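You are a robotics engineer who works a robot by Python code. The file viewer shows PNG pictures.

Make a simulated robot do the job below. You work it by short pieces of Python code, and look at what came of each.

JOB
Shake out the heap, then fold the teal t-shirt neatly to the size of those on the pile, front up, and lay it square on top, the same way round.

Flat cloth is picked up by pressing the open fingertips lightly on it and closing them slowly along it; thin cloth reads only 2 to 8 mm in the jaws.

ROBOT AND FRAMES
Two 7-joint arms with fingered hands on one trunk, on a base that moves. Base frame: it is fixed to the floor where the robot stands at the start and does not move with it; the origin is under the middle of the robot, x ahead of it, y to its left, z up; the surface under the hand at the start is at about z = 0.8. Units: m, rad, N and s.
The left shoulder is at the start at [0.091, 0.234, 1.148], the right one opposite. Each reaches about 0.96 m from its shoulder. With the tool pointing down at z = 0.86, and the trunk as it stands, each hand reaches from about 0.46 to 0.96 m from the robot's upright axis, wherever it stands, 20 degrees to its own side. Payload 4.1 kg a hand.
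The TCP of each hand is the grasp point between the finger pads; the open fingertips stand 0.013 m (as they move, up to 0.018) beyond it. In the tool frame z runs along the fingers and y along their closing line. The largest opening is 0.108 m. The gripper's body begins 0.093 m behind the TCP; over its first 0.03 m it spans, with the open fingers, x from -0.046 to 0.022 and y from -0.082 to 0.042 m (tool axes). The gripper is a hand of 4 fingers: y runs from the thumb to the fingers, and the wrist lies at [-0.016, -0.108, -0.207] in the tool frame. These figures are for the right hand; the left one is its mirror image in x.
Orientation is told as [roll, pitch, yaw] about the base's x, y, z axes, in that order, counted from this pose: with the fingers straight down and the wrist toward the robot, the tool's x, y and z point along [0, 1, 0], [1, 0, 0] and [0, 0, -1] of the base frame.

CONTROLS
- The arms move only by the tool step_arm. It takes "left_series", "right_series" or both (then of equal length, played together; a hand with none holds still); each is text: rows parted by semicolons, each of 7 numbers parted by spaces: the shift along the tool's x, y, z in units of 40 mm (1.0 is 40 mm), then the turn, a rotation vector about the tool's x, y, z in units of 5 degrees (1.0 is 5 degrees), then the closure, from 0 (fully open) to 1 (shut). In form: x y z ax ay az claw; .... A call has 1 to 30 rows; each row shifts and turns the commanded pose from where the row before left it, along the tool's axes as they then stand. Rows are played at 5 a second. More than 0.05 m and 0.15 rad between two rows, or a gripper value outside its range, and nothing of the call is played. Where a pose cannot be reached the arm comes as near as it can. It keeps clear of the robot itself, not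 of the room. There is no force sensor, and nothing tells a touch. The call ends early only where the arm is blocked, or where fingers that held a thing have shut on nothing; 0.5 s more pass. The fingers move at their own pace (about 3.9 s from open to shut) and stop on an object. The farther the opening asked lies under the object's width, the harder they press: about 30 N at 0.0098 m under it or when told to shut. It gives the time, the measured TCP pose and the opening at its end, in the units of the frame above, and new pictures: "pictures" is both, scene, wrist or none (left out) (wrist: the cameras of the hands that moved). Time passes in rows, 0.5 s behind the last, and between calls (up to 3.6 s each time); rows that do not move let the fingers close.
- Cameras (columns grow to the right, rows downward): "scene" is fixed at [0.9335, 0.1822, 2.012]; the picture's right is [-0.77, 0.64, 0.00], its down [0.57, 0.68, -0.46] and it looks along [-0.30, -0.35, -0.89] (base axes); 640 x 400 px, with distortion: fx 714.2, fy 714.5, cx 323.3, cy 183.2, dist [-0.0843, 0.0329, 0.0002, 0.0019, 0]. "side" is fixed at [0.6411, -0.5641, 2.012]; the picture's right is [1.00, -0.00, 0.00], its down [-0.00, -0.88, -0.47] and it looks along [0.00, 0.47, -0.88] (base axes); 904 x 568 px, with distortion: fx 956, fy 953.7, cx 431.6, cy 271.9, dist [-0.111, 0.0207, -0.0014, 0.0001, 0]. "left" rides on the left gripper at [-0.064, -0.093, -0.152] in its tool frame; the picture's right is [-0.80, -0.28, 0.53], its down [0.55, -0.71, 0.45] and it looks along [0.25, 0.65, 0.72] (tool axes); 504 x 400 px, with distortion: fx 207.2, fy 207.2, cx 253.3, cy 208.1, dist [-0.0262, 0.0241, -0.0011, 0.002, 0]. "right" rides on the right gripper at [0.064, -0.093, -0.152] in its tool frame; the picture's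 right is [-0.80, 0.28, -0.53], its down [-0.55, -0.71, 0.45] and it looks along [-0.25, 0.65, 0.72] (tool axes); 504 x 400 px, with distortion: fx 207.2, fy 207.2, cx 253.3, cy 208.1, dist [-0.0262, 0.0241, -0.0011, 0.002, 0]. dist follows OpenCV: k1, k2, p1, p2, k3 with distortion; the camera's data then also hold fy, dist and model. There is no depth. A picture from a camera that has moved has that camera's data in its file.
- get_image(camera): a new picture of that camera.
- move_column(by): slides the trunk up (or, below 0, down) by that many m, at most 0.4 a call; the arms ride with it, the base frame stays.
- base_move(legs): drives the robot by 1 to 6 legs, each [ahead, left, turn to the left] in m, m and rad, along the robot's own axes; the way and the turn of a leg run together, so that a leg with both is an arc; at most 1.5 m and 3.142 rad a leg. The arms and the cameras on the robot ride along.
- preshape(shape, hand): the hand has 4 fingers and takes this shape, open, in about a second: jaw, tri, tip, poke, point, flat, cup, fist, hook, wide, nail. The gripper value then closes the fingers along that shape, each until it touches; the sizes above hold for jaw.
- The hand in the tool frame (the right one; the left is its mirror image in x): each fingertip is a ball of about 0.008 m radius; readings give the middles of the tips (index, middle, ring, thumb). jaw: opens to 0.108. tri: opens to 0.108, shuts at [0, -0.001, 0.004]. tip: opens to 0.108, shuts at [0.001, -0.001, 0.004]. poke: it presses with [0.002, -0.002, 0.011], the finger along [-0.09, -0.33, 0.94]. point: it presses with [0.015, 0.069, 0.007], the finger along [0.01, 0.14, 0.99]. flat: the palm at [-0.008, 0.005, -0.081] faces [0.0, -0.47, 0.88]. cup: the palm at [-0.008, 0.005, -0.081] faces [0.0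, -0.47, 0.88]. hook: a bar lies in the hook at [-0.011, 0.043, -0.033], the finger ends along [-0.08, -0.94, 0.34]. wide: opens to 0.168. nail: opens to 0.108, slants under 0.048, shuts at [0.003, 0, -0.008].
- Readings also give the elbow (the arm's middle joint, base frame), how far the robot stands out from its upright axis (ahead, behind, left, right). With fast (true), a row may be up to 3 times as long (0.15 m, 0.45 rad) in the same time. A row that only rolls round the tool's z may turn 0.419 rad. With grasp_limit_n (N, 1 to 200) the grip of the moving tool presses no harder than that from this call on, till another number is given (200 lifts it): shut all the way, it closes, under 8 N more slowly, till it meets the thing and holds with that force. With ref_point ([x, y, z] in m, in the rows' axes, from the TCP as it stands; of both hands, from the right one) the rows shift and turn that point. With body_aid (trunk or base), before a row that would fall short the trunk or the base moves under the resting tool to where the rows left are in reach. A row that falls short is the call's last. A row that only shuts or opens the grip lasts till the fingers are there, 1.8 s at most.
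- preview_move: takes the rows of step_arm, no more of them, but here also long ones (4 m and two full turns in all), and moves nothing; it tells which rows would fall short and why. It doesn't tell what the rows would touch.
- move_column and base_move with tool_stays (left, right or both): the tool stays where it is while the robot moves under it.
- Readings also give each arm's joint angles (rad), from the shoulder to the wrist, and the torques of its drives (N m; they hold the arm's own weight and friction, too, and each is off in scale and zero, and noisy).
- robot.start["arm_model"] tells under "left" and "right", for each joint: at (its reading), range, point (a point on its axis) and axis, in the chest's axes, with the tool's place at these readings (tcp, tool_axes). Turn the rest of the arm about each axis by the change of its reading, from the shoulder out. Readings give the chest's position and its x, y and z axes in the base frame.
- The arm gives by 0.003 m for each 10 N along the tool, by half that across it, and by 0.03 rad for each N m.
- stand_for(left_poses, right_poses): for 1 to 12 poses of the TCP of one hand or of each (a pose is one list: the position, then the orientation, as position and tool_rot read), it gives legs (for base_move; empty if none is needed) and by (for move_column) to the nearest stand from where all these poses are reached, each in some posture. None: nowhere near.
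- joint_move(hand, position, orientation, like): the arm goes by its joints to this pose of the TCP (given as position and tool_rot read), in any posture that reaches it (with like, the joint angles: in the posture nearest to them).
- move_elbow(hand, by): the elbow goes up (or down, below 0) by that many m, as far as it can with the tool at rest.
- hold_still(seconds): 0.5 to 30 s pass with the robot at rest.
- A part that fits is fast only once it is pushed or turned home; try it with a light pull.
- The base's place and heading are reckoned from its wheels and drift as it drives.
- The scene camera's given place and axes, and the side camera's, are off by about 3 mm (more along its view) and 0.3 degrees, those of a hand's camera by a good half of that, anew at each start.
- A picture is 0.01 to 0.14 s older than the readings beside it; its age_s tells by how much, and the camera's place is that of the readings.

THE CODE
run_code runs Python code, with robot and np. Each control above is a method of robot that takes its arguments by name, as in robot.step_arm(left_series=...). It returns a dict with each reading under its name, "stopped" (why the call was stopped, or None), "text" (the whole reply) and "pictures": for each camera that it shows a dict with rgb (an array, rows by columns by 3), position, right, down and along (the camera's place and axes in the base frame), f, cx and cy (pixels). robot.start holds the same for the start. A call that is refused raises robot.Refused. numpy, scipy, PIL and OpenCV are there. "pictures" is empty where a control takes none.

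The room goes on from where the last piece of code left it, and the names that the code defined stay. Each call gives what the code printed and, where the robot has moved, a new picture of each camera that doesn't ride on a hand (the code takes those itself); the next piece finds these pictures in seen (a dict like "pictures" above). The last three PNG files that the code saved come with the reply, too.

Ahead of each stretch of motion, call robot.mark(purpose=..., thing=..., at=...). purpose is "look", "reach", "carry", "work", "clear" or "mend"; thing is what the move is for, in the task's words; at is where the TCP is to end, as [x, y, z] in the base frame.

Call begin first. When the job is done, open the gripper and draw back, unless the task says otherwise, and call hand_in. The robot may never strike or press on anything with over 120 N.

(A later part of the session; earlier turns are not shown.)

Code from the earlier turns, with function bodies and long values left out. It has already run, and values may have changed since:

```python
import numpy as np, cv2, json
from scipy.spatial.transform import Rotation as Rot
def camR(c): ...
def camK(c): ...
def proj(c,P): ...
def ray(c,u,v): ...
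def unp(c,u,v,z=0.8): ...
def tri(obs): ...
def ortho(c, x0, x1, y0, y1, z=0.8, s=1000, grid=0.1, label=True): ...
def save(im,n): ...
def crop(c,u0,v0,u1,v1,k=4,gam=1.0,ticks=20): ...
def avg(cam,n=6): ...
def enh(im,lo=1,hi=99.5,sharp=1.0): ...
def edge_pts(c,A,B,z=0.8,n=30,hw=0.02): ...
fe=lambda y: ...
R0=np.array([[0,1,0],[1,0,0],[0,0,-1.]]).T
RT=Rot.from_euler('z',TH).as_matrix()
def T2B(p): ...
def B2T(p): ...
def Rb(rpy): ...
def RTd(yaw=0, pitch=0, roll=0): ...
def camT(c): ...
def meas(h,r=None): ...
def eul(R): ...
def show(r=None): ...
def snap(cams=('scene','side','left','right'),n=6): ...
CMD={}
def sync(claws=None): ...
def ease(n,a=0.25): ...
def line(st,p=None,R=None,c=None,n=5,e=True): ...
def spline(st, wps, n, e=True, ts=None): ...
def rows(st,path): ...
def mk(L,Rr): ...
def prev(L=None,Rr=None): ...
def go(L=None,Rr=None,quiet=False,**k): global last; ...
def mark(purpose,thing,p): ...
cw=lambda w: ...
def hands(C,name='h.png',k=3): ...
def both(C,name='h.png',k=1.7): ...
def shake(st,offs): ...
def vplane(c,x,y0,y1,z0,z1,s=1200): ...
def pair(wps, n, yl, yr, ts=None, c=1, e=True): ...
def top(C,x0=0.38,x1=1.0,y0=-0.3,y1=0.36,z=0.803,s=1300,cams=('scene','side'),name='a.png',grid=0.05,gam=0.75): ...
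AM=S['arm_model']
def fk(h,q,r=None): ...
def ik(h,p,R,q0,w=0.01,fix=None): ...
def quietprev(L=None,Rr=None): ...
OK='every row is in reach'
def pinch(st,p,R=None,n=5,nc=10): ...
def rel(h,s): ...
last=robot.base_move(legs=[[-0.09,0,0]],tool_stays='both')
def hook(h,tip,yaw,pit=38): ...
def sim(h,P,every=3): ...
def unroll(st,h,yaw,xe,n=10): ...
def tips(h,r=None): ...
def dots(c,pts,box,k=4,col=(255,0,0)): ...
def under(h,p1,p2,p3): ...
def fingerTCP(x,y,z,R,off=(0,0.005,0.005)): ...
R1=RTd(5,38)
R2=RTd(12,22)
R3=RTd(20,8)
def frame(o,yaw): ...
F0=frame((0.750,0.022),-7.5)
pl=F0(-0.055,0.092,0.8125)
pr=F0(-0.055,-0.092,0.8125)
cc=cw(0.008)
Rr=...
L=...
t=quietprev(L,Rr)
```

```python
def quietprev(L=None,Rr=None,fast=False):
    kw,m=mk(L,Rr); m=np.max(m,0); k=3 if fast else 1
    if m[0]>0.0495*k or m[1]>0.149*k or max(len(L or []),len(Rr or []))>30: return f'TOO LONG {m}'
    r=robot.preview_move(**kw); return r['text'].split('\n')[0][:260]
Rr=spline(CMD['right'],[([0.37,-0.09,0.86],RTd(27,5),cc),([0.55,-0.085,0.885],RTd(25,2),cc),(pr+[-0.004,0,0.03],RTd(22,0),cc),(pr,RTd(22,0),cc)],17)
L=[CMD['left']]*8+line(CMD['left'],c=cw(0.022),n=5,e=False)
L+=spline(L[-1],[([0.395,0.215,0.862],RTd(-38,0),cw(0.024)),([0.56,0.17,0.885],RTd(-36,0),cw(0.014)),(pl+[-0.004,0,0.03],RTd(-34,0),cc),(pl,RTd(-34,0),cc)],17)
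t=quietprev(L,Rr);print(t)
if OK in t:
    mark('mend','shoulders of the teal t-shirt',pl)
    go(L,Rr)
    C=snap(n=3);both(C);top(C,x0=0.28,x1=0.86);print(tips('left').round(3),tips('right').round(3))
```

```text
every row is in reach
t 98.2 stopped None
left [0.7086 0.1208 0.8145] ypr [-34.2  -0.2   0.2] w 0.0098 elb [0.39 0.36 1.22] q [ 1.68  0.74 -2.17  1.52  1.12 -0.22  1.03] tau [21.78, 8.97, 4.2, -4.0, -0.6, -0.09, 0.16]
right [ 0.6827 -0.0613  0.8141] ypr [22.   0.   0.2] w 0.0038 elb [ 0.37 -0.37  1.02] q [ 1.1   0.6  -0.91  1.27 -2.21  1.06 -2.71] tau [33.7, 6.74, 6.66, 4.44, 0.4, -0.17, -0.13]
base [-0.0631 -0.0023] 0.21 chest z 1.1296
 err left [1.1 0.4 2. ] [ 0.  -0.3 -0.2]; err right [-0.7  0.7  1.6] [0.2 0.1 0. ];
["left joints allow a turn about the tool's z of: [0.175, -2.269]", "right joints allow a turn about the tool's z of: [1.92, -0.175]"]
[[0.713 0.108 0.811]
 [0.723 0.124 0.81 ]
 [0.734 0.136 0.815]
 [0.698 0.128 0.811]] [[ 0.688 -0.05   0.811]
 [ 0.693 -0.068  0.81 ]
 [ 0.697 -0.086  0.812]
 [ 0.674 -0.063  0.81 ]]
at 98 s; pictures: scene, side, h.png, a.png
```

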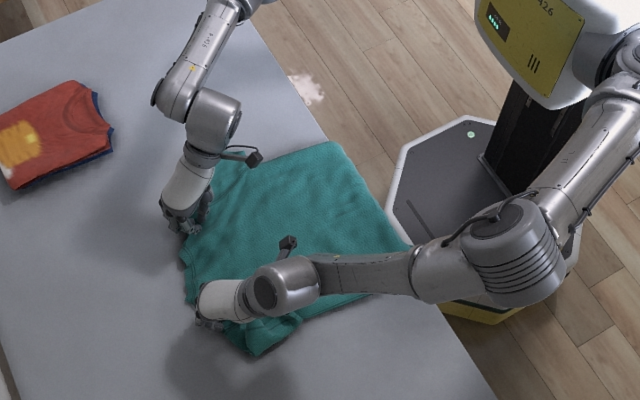

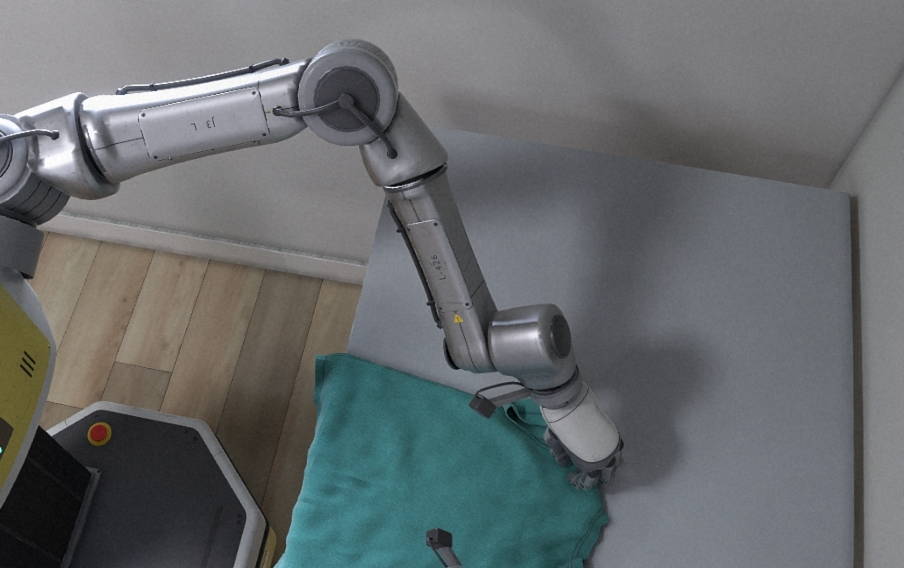

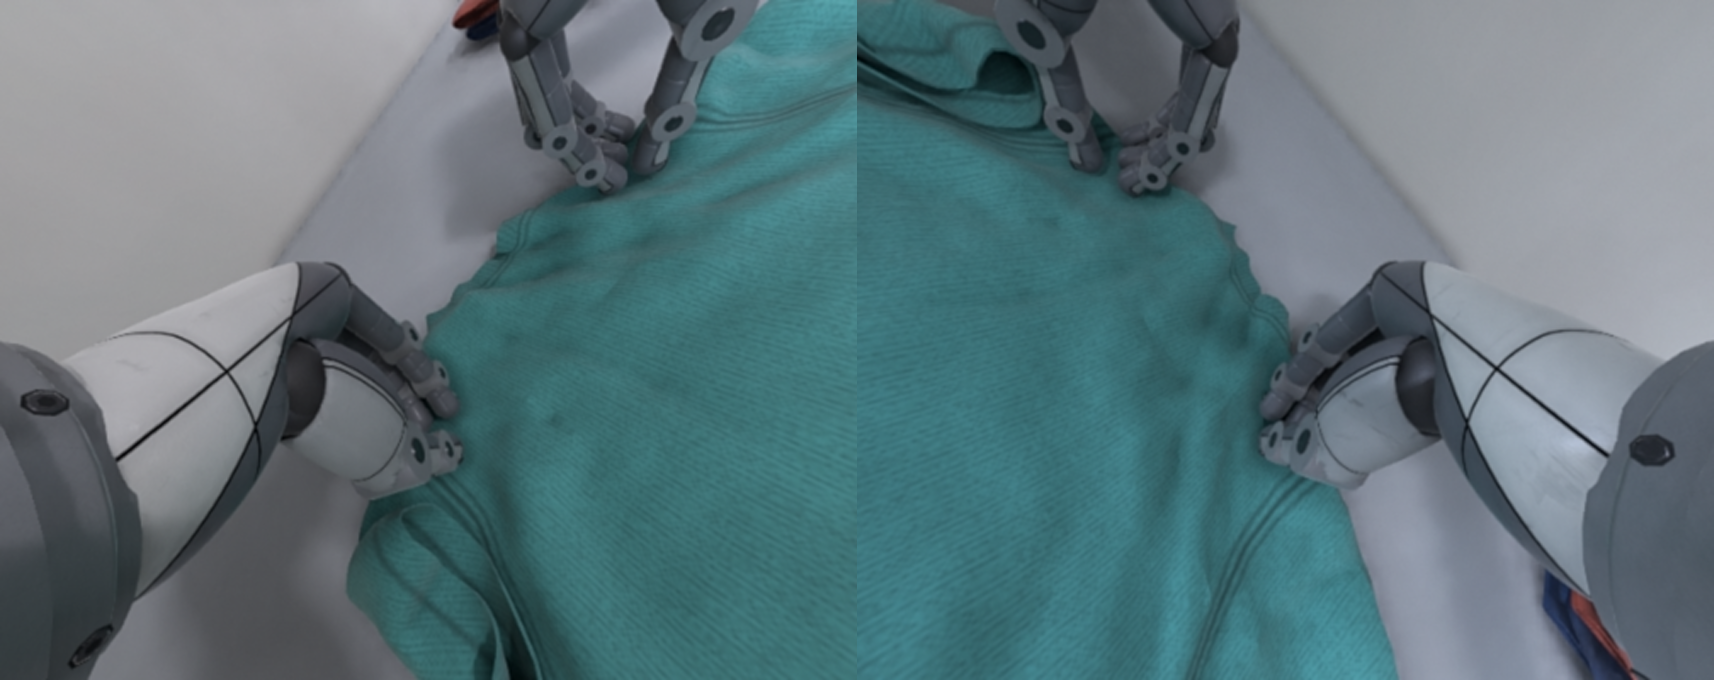

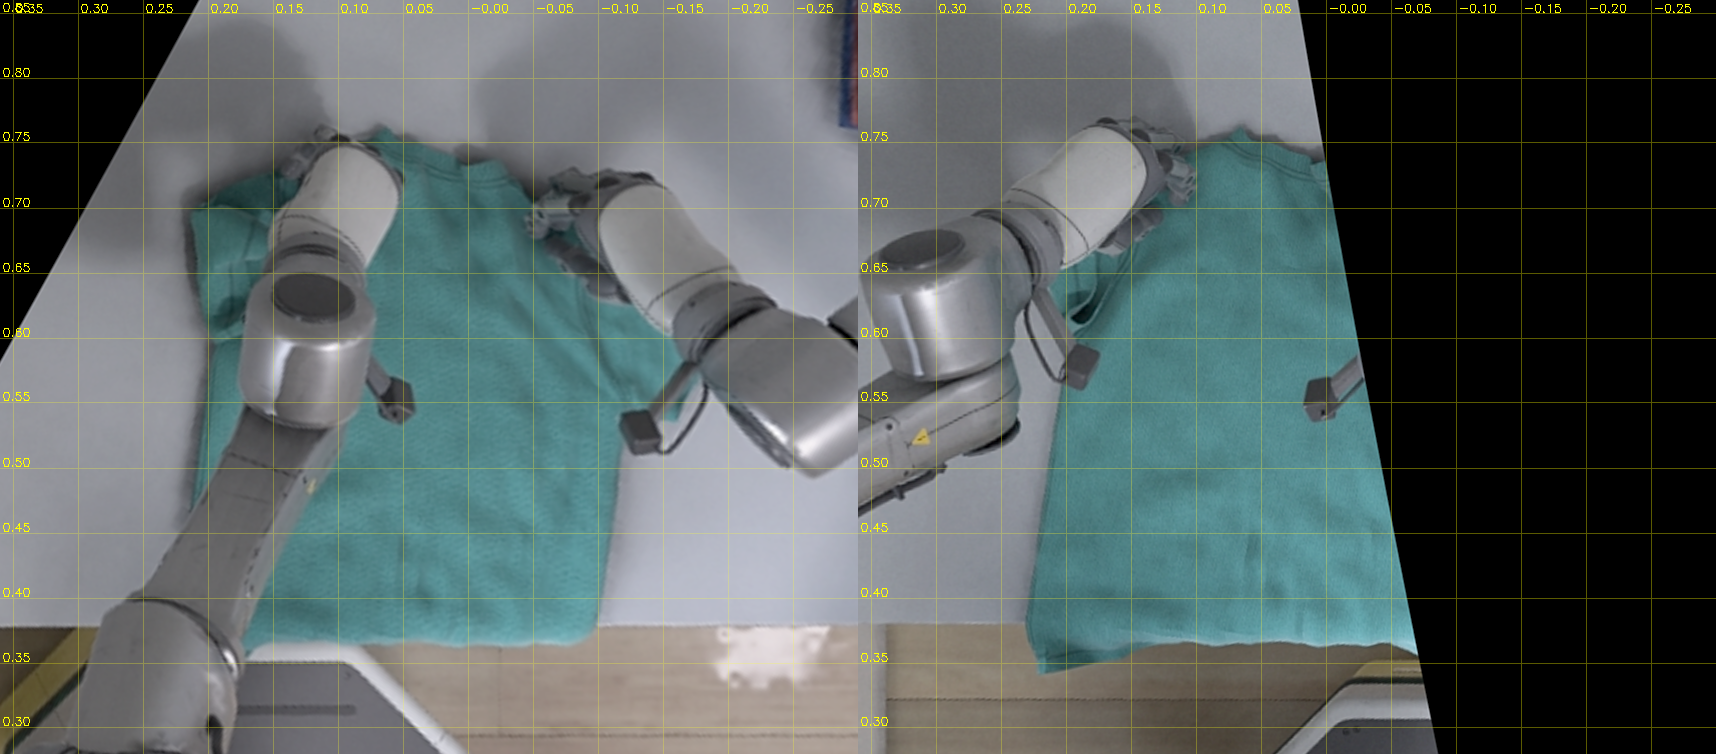

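```python
L=line(CMD['left'],[0.79,0.151,0.812],RTd(-26.5,0),n=10);Rr=line(CMD['right'],[0.79,-0.041,0.812],RTd(28,0),n=10)
t=quietprev(L,Rr);print(t)
if OK in t:
    mark('mend','slide the teal t-shirt back onto the table',L[-1][0])
    go(L,Rr)
    C=snap(n=4);both(C);top(C,x0=0.34,x1=0.92)
```

```text
right hand would fall short: row 7, 8, 9, 10 (row 7: joint 7 at its end (1 is at the shoulder); short by 0.009 m and 0.017 rad; another posture of the arm reaches the last pose; with body_aid the robot looks for a place from which the rows are in reach)
at 98 s; pictures: scene, side
```

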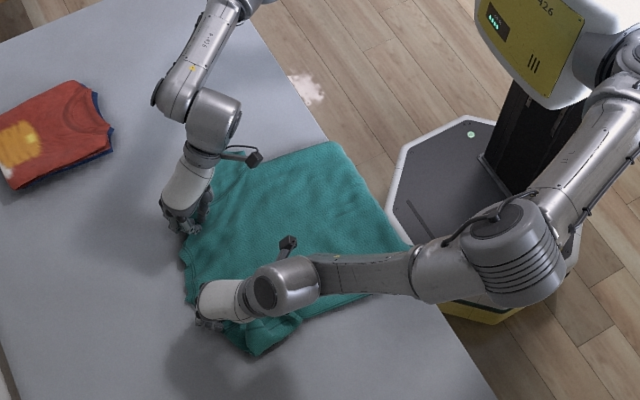

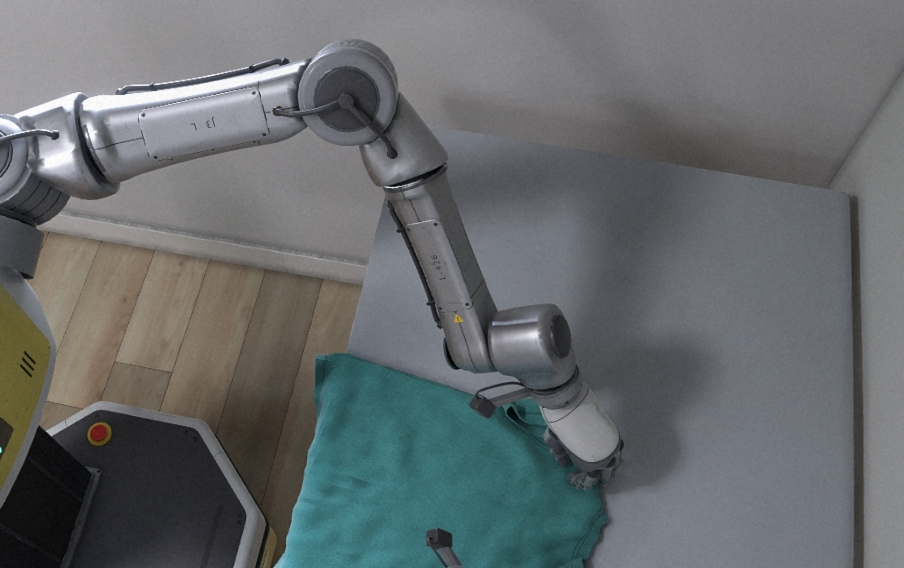

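```python
for yr in (23,21,19):
    L=line(CMD['left'],[0.79,0.151,0.812],RTd(-27,0),n=10);Rr=line(CMD['right'],[0.79,-0.041,0.812],RTd(yr,0),n=10)
    t=quietprev(L,Rr);print(yr,t)
    if OK in t: break
if OK in t:
    mark('mend','slide the teal t-shirt back onto the table',L[-1][0])
    go(L,Rr)
    C=snap(n=4);both(C);top(C,x0=0.34,x1=0.92)
```

```text
23 right hand would fall short: row 8, 9 (row 8: joint 7 at its end (1 is at the shoulder); short by 0.004 m and 0.0 rad; another posture of the arm reaches the last pose; with body_aid the robot looks for a place from which the rows are in reach)
21 right hand would fall short: row 9, 10 (row 9: joint 7 at its end (1 is at the shoulder); short by 0.006 m and 0.0 rad; another posture of the arm reaches the last pose; with body_aid the robot looks for a place from which the rows are in reach)
19 every row is in reach
t 100.8 stopped None
left [0.791  0.1519 0.8141] ypr [-27.2   0.2  -0.2] w 0.0043 elb [0.4  0.32 1.17] q [ 1.58  0.62 -1.97  1.1   1.77 -0.4   0.36] tau [23.06, 8.76, 3.01, -4.39, -0.83, 0.08, 0.11]
right [ 0.7899 -0.04    0.8137] ypr [18.8 -0.3  0. ] w 0.0041 elb [ 0.41 -0.26  1.1 ] q [ 1.41  0.39 -1.44  0.57 -1.58  0.72 -2.98] tau [39.51, 7.39, 5.41, 0.08, 0.44, -0.65, -0.01]
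base [-0.0631 -0.0023] 0.21 chest z 1.1304
 err left [1.  0.9 2.1] [-0.1  0.2 -0.2]; err right [-0.1  1.   1.7] [ 0.1 -0.3 -0.2];
["left joints allow a turn about the tool's z of: [0.0, 0.0]", "right joints allow a turn about the tool's z of: [0.873, 0.0]"]
at 101 s; pictures: scene, side, h.png, a.png
```

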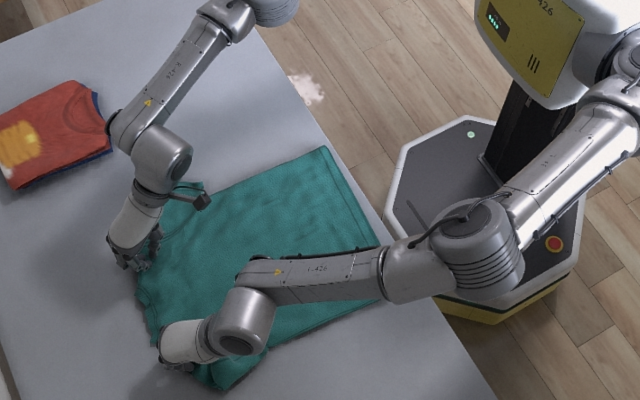

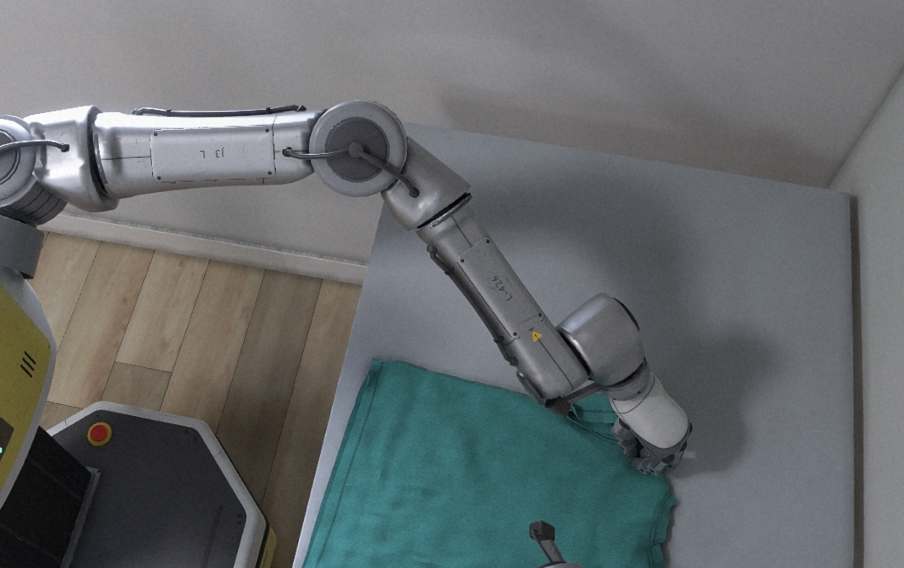

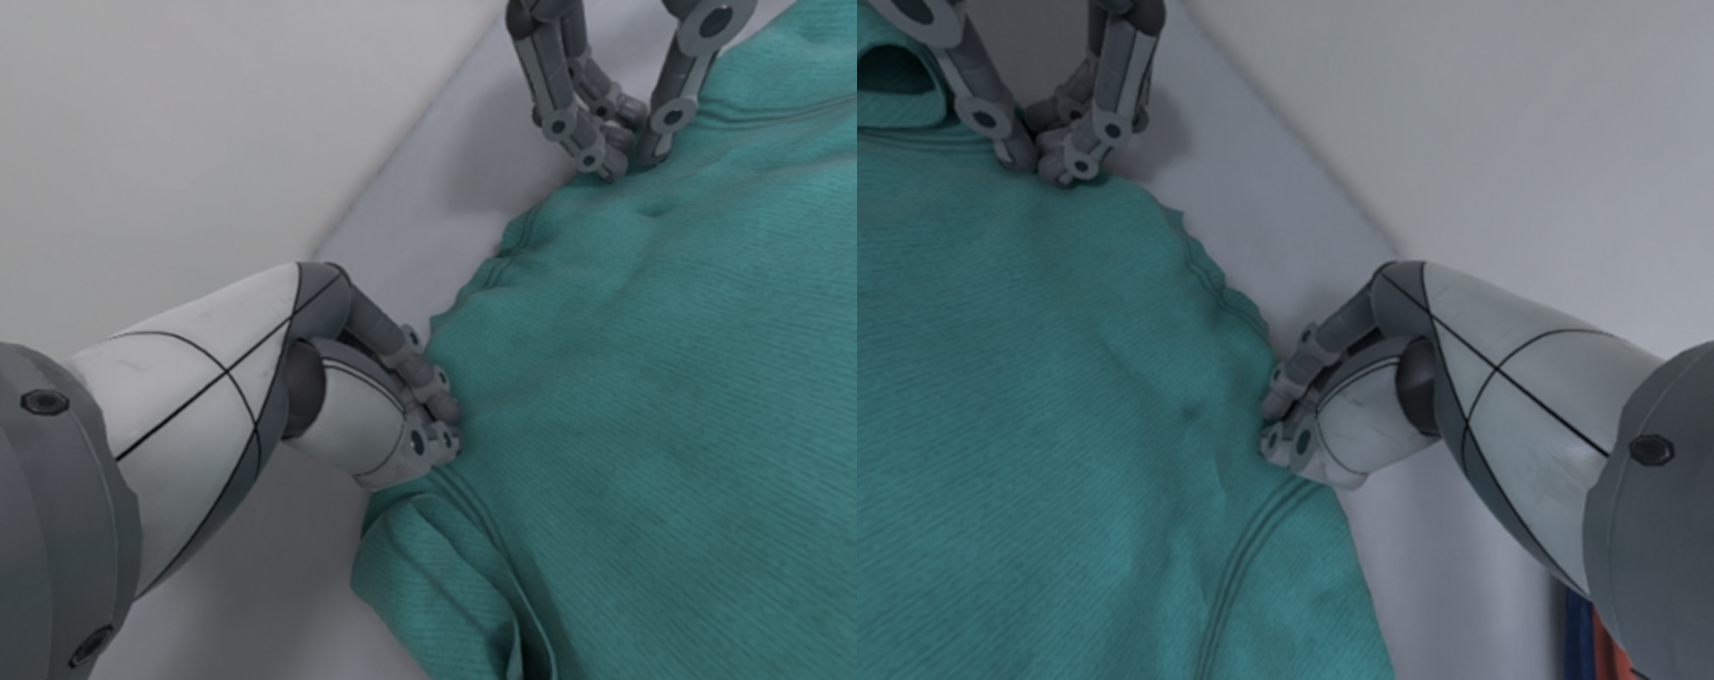

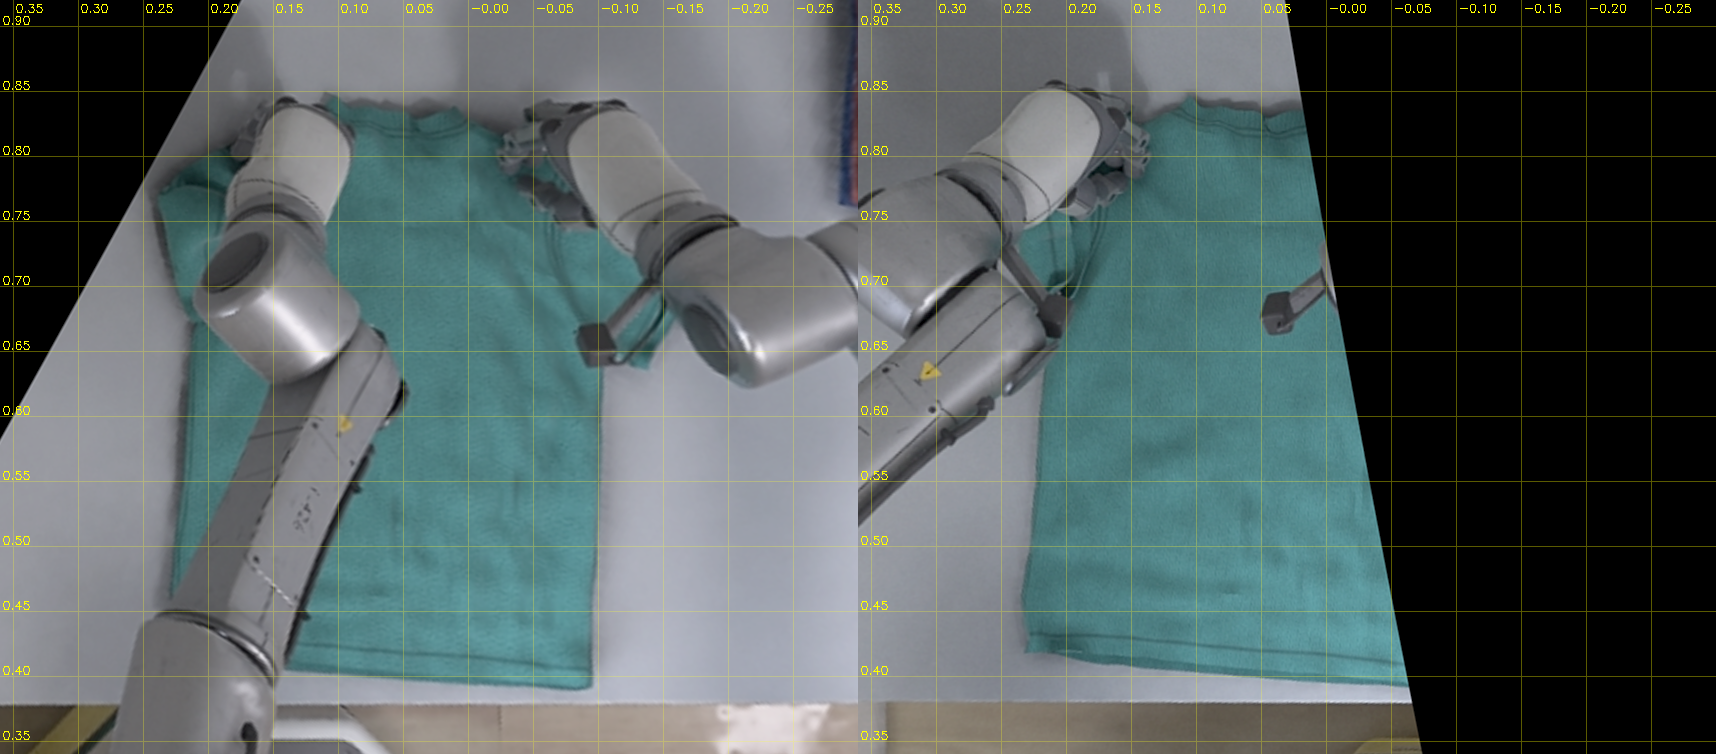

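```python
C=snap(n=8)
save(np.hstack([enh(crop(C['left'],190,260,350,400,6,0.7,10)),enh(crop(C['right'],0,0,140,140,6,0.7,10))]),'a.png')
save(np.hstack([ortho(C['left'],0.62,0.84,0.1,0.3,z=z,s=3000,grid=0.02) for z in(0.81,0.83)]),'b.png')
rng=np.random.default_rng(0)
def postures(h,p,R,n=40):
    lo,hi=np.array(AM[h]['range']).T;out=[]
    for i in range(n):
        q,e,pts=ik(h,np.array(p,float),R,rng.uniform(lo,hi),1e-4)
        a,b,_=fk(h,q)
        if e<0.002 and Rot.from_matrix(b@R.T).magnitude()<0.01: out.append((np.min(np.minimum(q-lo,hi-q)),q,pts[3]))
    out.sort(key=lambda o:-o[0]);return out
for h,p,R in[('right',[0.44,0.21,0.813],RTd(85,0)),('right',[0.44,0.11,0.825],RTd(85,-25)),('left',[0.75,0.2,0.825],RTd(-85,20)),('left',[0.75,0.01,0.825],RTd(-85,0)),('left',[0.75,0.01,0.825],RTd(-20,0))]:
    o=postures(h,p,R,24);print(h,p,len(o))
    for m,q,e in o[:5]: print('  ',round(m,2),q.round(2),e.round(2))
```

```text
right [0.44, 0.21, 0.813] 10
   0.73 [ 1.54  0.33 -1.68  1.78  1.15 -0.57  0.49] [ 0.41 -0.22  1.13]
   0.66 [ 1.18  0.26 -1.27  1.76  1.06 -1.    0.22] [ 0.39 -0.24  1.  ]
   0.53 [ 0.97  0.13 -1.02  1.74  0.94 -1.27  0.05] [ 0.34 -0.21  0.92]
   0.52 [ 1.83  0.27 -2.05  1.75  0.93 -0.18  0.95] [ 0.4  -0.17  1.22]
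   0.38 [ 1.88  0.23 -2.19  1.62  0.18  0.03  1.75] [ 0.4  -0.16  1.24]
right [0.44, 0.11, 0.825] 16
   0.78 [ 1.22  0.7  -1.63  1.73 -0.81  0.13  2.03] [ 0.37 -0.39  1.06]
   0.65 [ 1.27  0.71 -1.74  1.86 -0.12 -0.02  1.36] [ 0.38 -0.39  1.07]
   0.61 [ 0.52  0.21 -0.47  1.67 -1.93  1.18  2.36] [ 0.23 -0.29  0.82]
   0.58 [ 0.5   0.18 -0.43  1.67 -1.96  1.23  2.34] [ 0.23 -0.28  0.81]
   0.56 [ 1.    0.65 -1.25  1.68 -1.38  0.44  2.44] [ 0.34 -0.39  0.99]
left [0.75, 0.2, 0.825] 0
left [0.75, 0.01, 0.825] 0
left [0.75, 0.01, 0.825] 17
   0.72 [ 1.1   0.32 -0.88  1.17  0.67 -1.14  0.6 ] [0.38 0.26 0.99]
   0.6 [ 1.03  0.2  -0.64  1.14  0.51 -1.23  0.45] [0.37 0.23 0.96]
   0.54 [ 1.    0.14 -0.53  1.12  0.43 -1.26  0.38] [0.36 0.21 0.95]
   0.39 [ 0.98 -0.01 -0.26  1.07  0.22 -1.3   0.2 ] [0.35 0.16 0.93]
   0.38 [ 1.73  0.43 -2.18  1.26  1.28 -0.39  1.26] [0.41 0.24 1.2 ]
at 101 s; pictures: a.png, b.png
```

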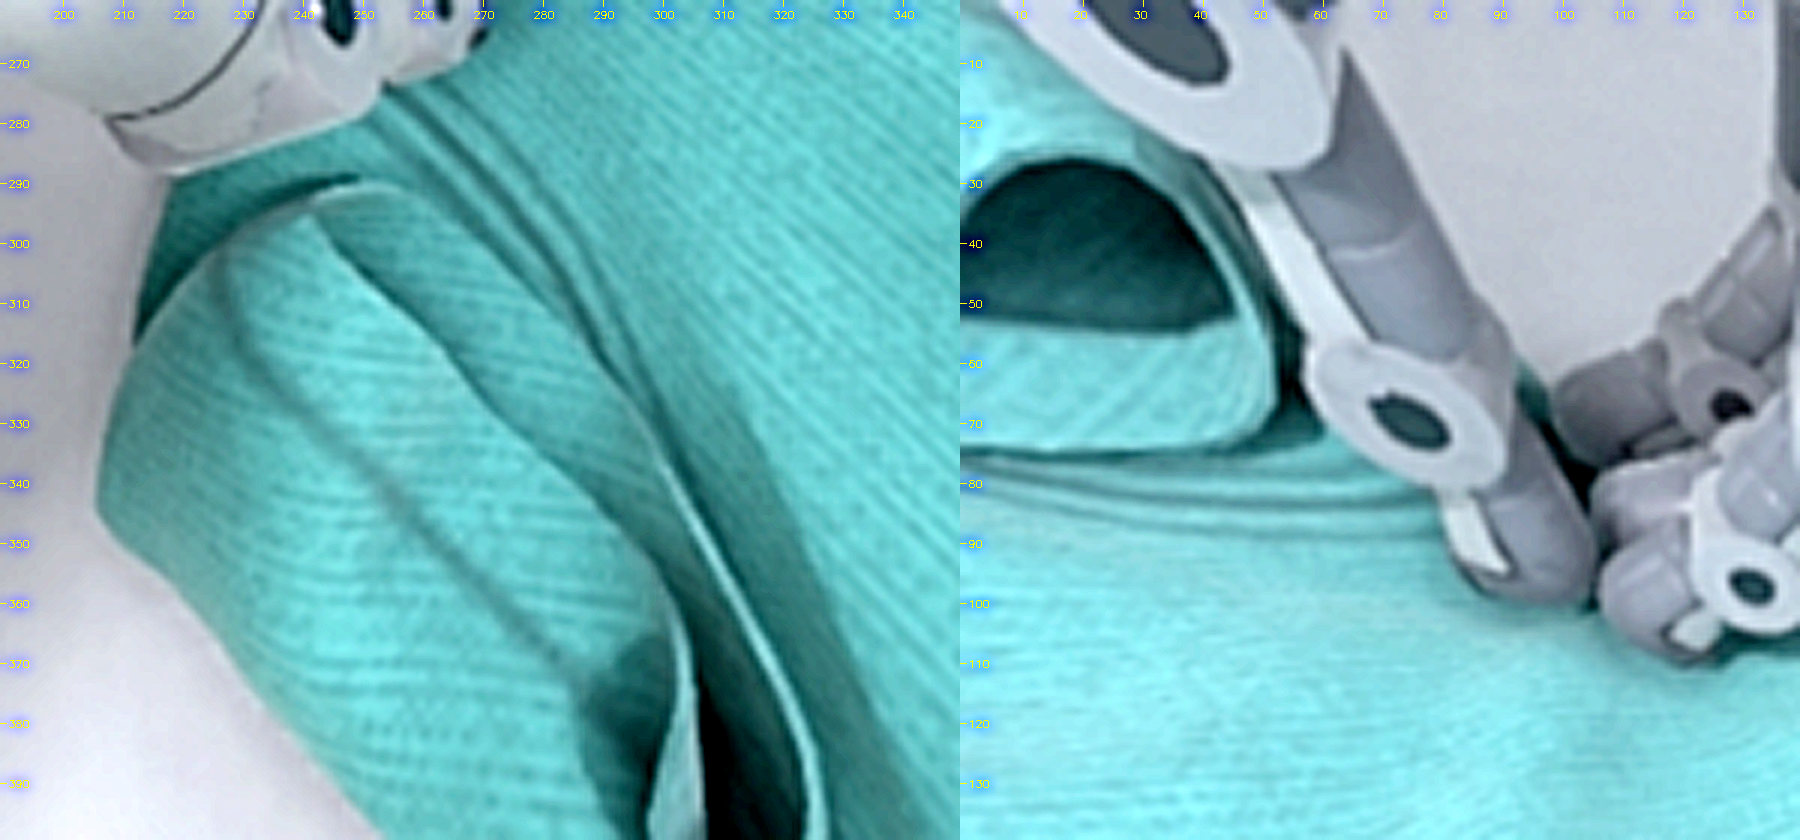

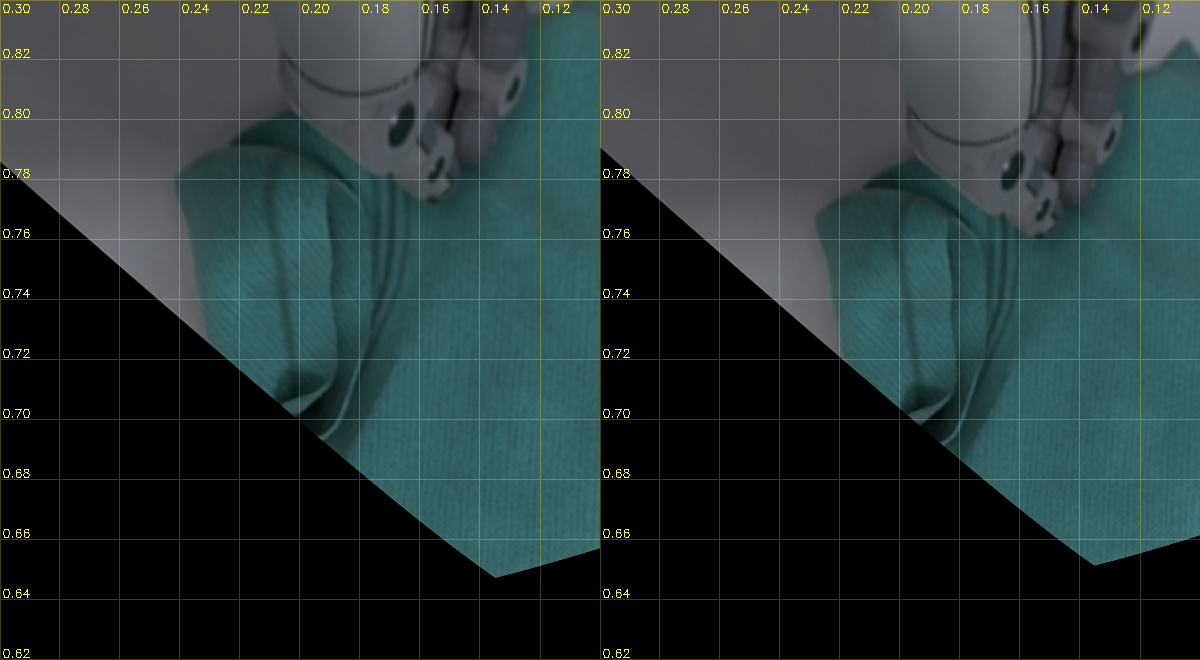

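```python
save(np.hstack([ortho(C[k],0.38,0.52,0.14,0.28,z=0.804,s=4000,grid=0.02) for k in('side',)]),'a.png')
L=spline(CMD['left'],[([0.787,0.156,0.85],RTd(-22,0),cw(0.02)),([0.758,0.197,0.868],RTd(-8,0),cw(0.046))],10)
Lf=L+line(L[-1],[0.755,0.197,0.822],n=3)
Lf+=spline(Lf[-1],[([0.755,0.15,0.90],RTd(-10,0,10),1),([0.745,0.0,0.83],RTd(-15,0,25),1)],10)
print('L',quietprev(Lf,None))
print(RTd(0,0,25)[:,2])
for ym,pm,zz in[(85,0,0.9),(80,0,0.9),(70,0,0.9),(85,20,0.92),(85,-20,0.92)]:
    Rr=spline(CMD['right'],[([0.775,-0.04,0.86],RTd(15,0),cw(0.02)),([0.56,0.06,zz],RTd(40,pm),cw(0.03)),([0.44,0.21,0.86],RTd(ym,0),cw(0.035))],22)
    print(ym,pm,quietprev(None,Rr))
```

```text
L left hand would fall short: row 22, 23 (row 22: the arm would meet the other arm; short by 0.014 m and 0.017 rad; the last pose is in reach with the trunk moved by -0.2 m; with body_aid the robot looks for a place from which the rows are in reach)
[ 0.          0.42261826 -0.90630779]
85 0 right hand would fall short: row 19, 20, 21, 22 (row 19: joint 7 at its end (1 is at the shoulder); short by 0.018 m and 0.07 rad; another posture of the arm reaches the last pose; with body_aid the robot looks for a place from which the rows are in reach)
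80 0 right hand would fall short: row 21, 22 (row 21: joint 7 at its end (1 is at the shoulder); short by 0.014 m and 0.052 rad; another posture of the arm reaches the last pose; with body_aid the robot looks for a place from which the rows are in reach)
70 0 every row is in reach
85 20 right hand would fall short: row 18, 19, 20, 21, 22 (row 18: joint 7 at its end (1 is at the shoulder); short by 0.021 m and 0.087 rad; another posture of the arm reaches the last pose; with body_aid the robot looks for a place from which the rows are in reach
85 -20 right hand would fall short: row 19, 20, 21, 22 (row 19: joint 7 at its end (1 is at the shoulder); short by 0.012 m and 0.052 rad; another posture of the arm reaches the last pose; with body_aid the robot looks for a place from which the rows are in reach)
at 101 s; pictures: scene, side, a.png
```

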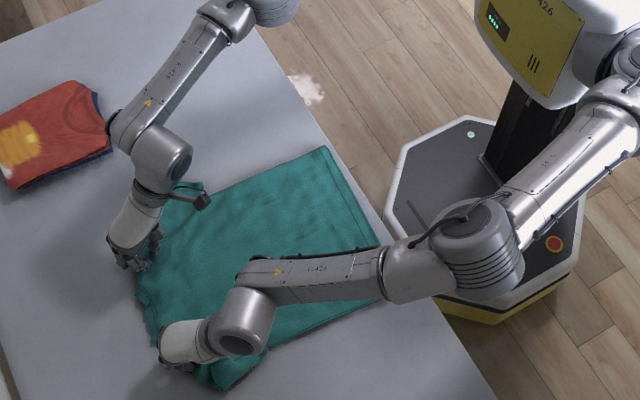

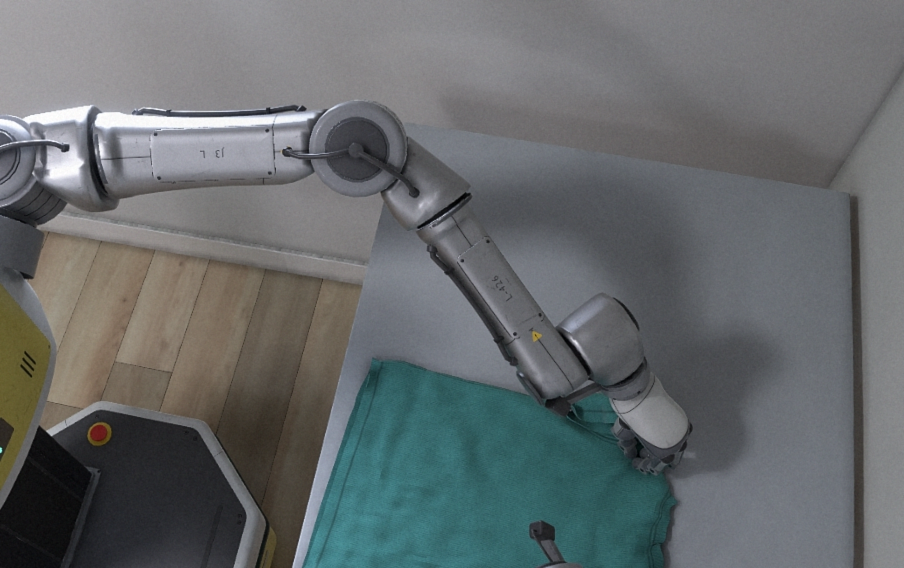

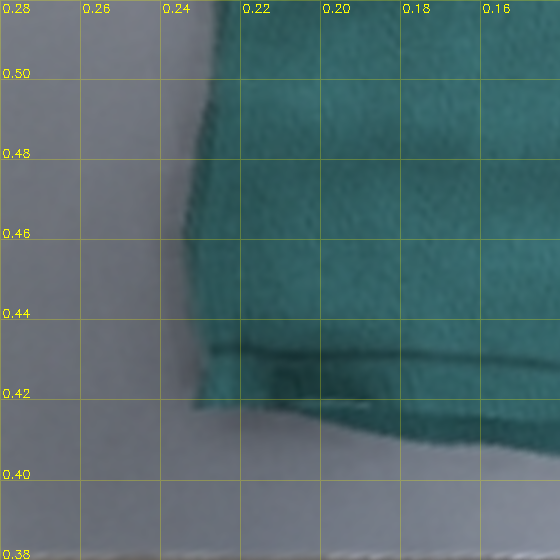

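```python
def toB(p,R):
    return [float(v) for v in T2B(p)],[float(v) for v in Rot.from_matrix(RT@R@R0.T).as_euler('xyz')]
pR=np.array([0.443,0.205,0.885]);RR=RTd(88,0)
qt,e,pts=ik('right',pR,RR,np.array([1.4,0.33,-1.5,1.8,1.15,-0.7,0.35]),0.002);print(qt.round(2),e,pts[3].round(2))
L=spline(CMD['left'],[([0.787,0.155,0.85],RTd(-24,0),cw(0.02)),([0.757,0.197,0.868],RTd(-8,0),cw(0.046))],9)
Rr=spline(CMD['right'],[([0.785,-0.04,0.85],RTd(18,0),cw(0.014)),([0.70,-0.03,0.93],RTd(25,0),cw(0.034))],9)
qs,e,_=ik('right',Rr[-1][0],Rr[-1][1],np.array(last['right_joint angles']),0.002)
for s in np.linspace(0,1,9):
    p,R,pts=fk('right',qs+(qt-qs)*s);print(p.round(2),R[:,2].round(2),pts[3].round(2))
t=quietprev(L,Rr);print(t)
```

```text
[ 1.52  0.38 -1.43  1.82  1.33 -0.79  0.28] 4.217602560984293e-06 [ 0.41 -0.24  1.13]
[ 0.7  -0.03  0.93] [-0. -0. -1.] [ 0.4  -0.34  1.19]
[0.63 0.1  0.98] [-0.25  0.56 -0.79] [ 0.4  -0.33  1.18]
[0.59 0.19 1.06] [-0.33  0.9  -0.28] [ 0.41 -0.32  1.18]
[0.59 0.23 1.14] [-0.11  0.97  0.24] [ 0.41 -0.3   1.17]
[0.62 0.24 1.16] [0.34 0.83 0.44] [ 0.41 -0.29  1.16]
[0.64 0.24 1.12] [0.75 0.63 0.21] [ 0.41 -0.28  1.16]
[0.62 0.24 1.04] [ 0.84  0.43 -0.31] [ 0.41 -0.27  1.15]
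[0.56 0.23 0.95] [ 0.55  0.23 -0.81] [ 0.41 -0.25  1.14]
[0.44 0.21 0.88] [ 0.  0. -1.] [ 0.41 -0.24  1.13]
every row is in reach
at 101 s; pictures: scene, side
```

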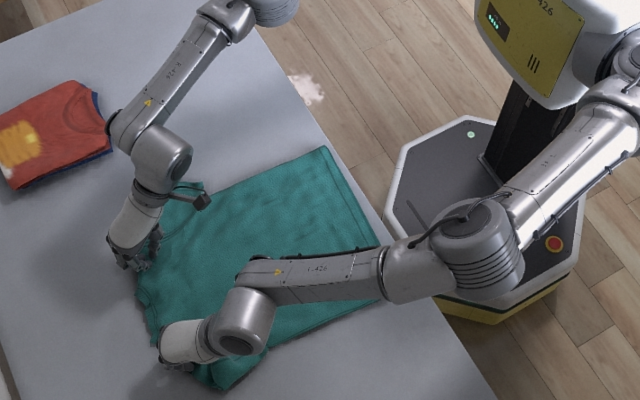

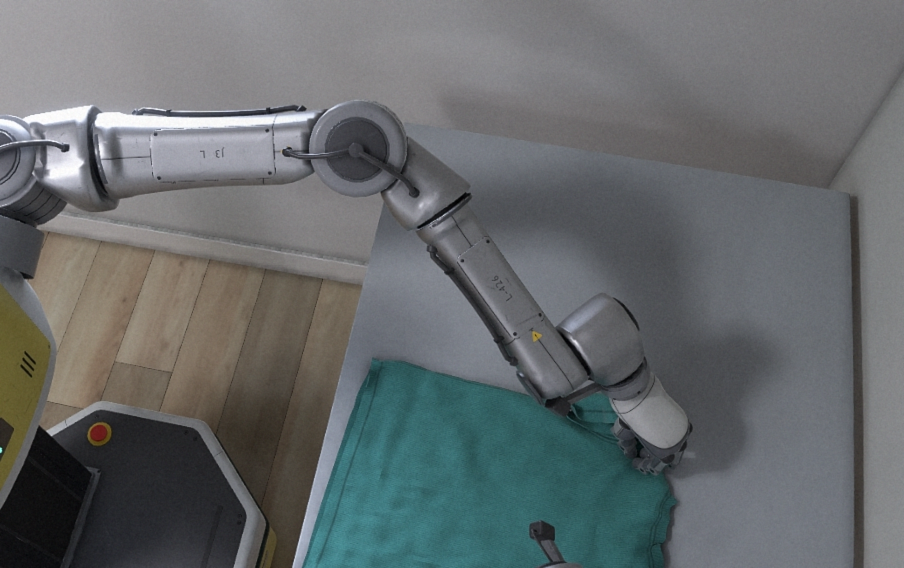

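```python
def seq(yw,ye,pe):
    L=spline(CMD['left'],[([0.787,0.155,0.85],RTd(-24,0),cw(0.02)),([0.757,0.197,0.868],RTd(-8,0),cw(0.046))],10)
    Rr=spline(CMD['right'],[([0.775,-0.04,0.86],RTd(17,0),cw(0.02)),([0.57,0.05,0.90],RTd(40,0),cw(0.03)),([0.44,0.21,0.86],RTd(yw,0),cw(0.035))],10)
    L+=line(L[-1],[0.755,0.197,0.822],n=2);Rr+=line(Rr[-1],[0.44,0.205,0.812],n=2)
    L+=spline(L[-1],[([0.745,0.135,0.905],RTd(-12,0,8),1),([0.727,0.02,0.828],RTd(-18,0,20),1)],10)
    Rr+=spline(Rr[-1],[([0.44,0.16,0.858],RTd((yw+ye)/2,pe/2),1),([0.44,0.11,0.825],RTd(ye,pe),1)],10)
    kw,m=mk(L,Rr);return robot.preview_move(**kw)['text'].split('\nleft fingertips')[0][:330]
for a in[(75,75,0),(72,65,0),(72,65,-20),(72,60,-20),(72,55,-20),(72,65,15),(70,55,-35)]: print(a,seq(*a))
```

```text
(75, 75, 0) every row is in reach
(72, 65, 0) every row is in reach
(72, 65, -20) every row is in reach
(72, 60, -20) every row is in reach
(72, 55, -20) every row is in reach
(72, 65, 15) left hand would fall short: row 20, 21, 22 (row 20: the arm would meet the other arm; short by 0.032 m and 0.052 rad; the last pose is in reach with the trunk moved by -0.05 m; with body_aid the robot looks for a place from which the rows are in reach)
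(70, 55, -35) every row is in reach
at 101 s; pictures: scene, side
```

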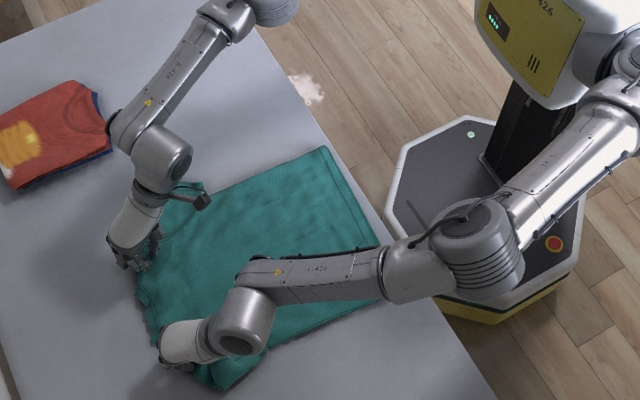

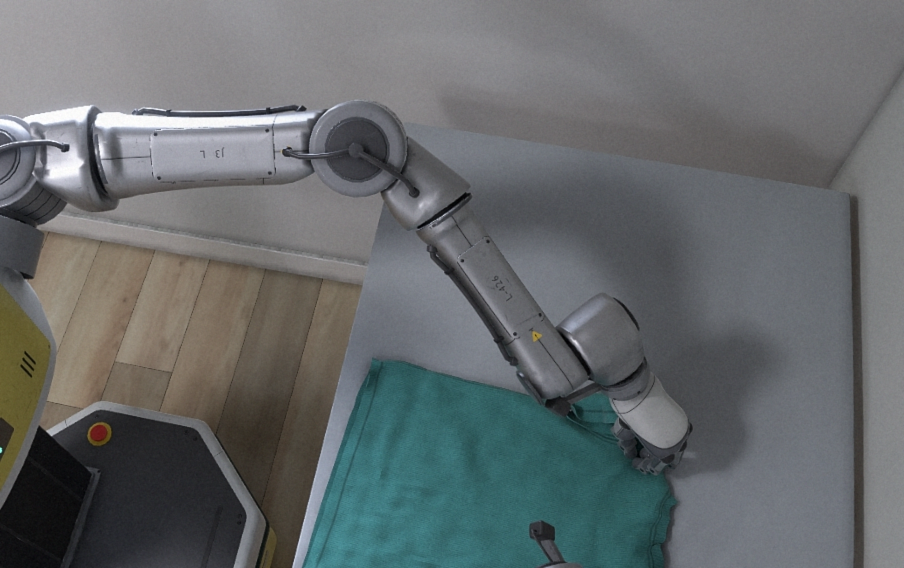

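```python
L=spline(CMD['left'],[([0.787,0.155,0.85],RTd(-24,0),cw(0.02)),([0.757,0.197,0.868],RTd(-8,0),cw(0.046))],12)
Rr=spline(CMD['right'],[([0.775,-0.04,0.86],RTd(17,0),cw(0.02)),([0.57,0.05,0.90],RTd(40,0),cw(0.03)),([0.443,0.208,0.86],RTd(73,0),cw(0.035))],21)
t=quietprev(L,Rr);print(t)
if OK in t:
    mark('reach','left sleeve and hem corner of the teal t-shirt',L[-1][0])
    go(L,Rr)
    C=snap(n=4);hands(C,k=4);top(C,x0=0.34,x1=0.92)
    save(np.hstack([ortho(C['left'],0.66,0.82,0.12,0.28,z=0.825,s=4000,grid=0.02),ortho(C['right'],0.38,0.54,0.12,0.28,z=0.804,s=4000,grid=0.02)]),'b.png')
    print(tips('left').round(3),tips('right').round(3))
```

```text
every row is in reach
t 106.1 stopped None
left [0.7571 0.1981 0.8675] ypr [-8.2  0.1 -0.2] w 0.0427 elb [0.38 0.37 1.24] q [ 1.73  0.8  -2.15  1.45  1.21 -0.46  1.26] tau [25.44, 9.08, 6.46, -5.2, -0.93, 0.06, 0.24]
right [0.4428 0.2095 0.8609] ypr [73.  -0.1  0. ] w 0.0343 elb [ 0.41 -0.22  1.15] q [ 1.58  0.34 -1.49  1.49 -1.7   0.72 -2.88] tau [32.64, 6.29, 7.77, 0.76, 0.43, -0.6, 0.08]
base [-0.0631 -0.0023] 0.21 chest z 1.1309
 err left [ 0.1  1.1 -0.5] [-0.2  0.1 -0.2]; err right [-0.2  1.5  0.9] [ 0.1 -0.  -0. ];
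["left joints allow a turn about the tool's z of: [0.175, -1.571]", "right joints allow a turn about the tool's z of: [2.094, 0.0]"]
[[0.786 0.185 0.864]
 [0.789 0.204 0.862]
 [0.792 0.222 0.867]
 [0.727 0.206 0.864]] [[0.442 0.236 0.856]
 [0.46  0.23  0.858]
 [0.478 0.226 0.86 ]
 [0.438 0.185 0.858]]
at 106 s; pictures: scene, side, h.png, a.png, b.png
```

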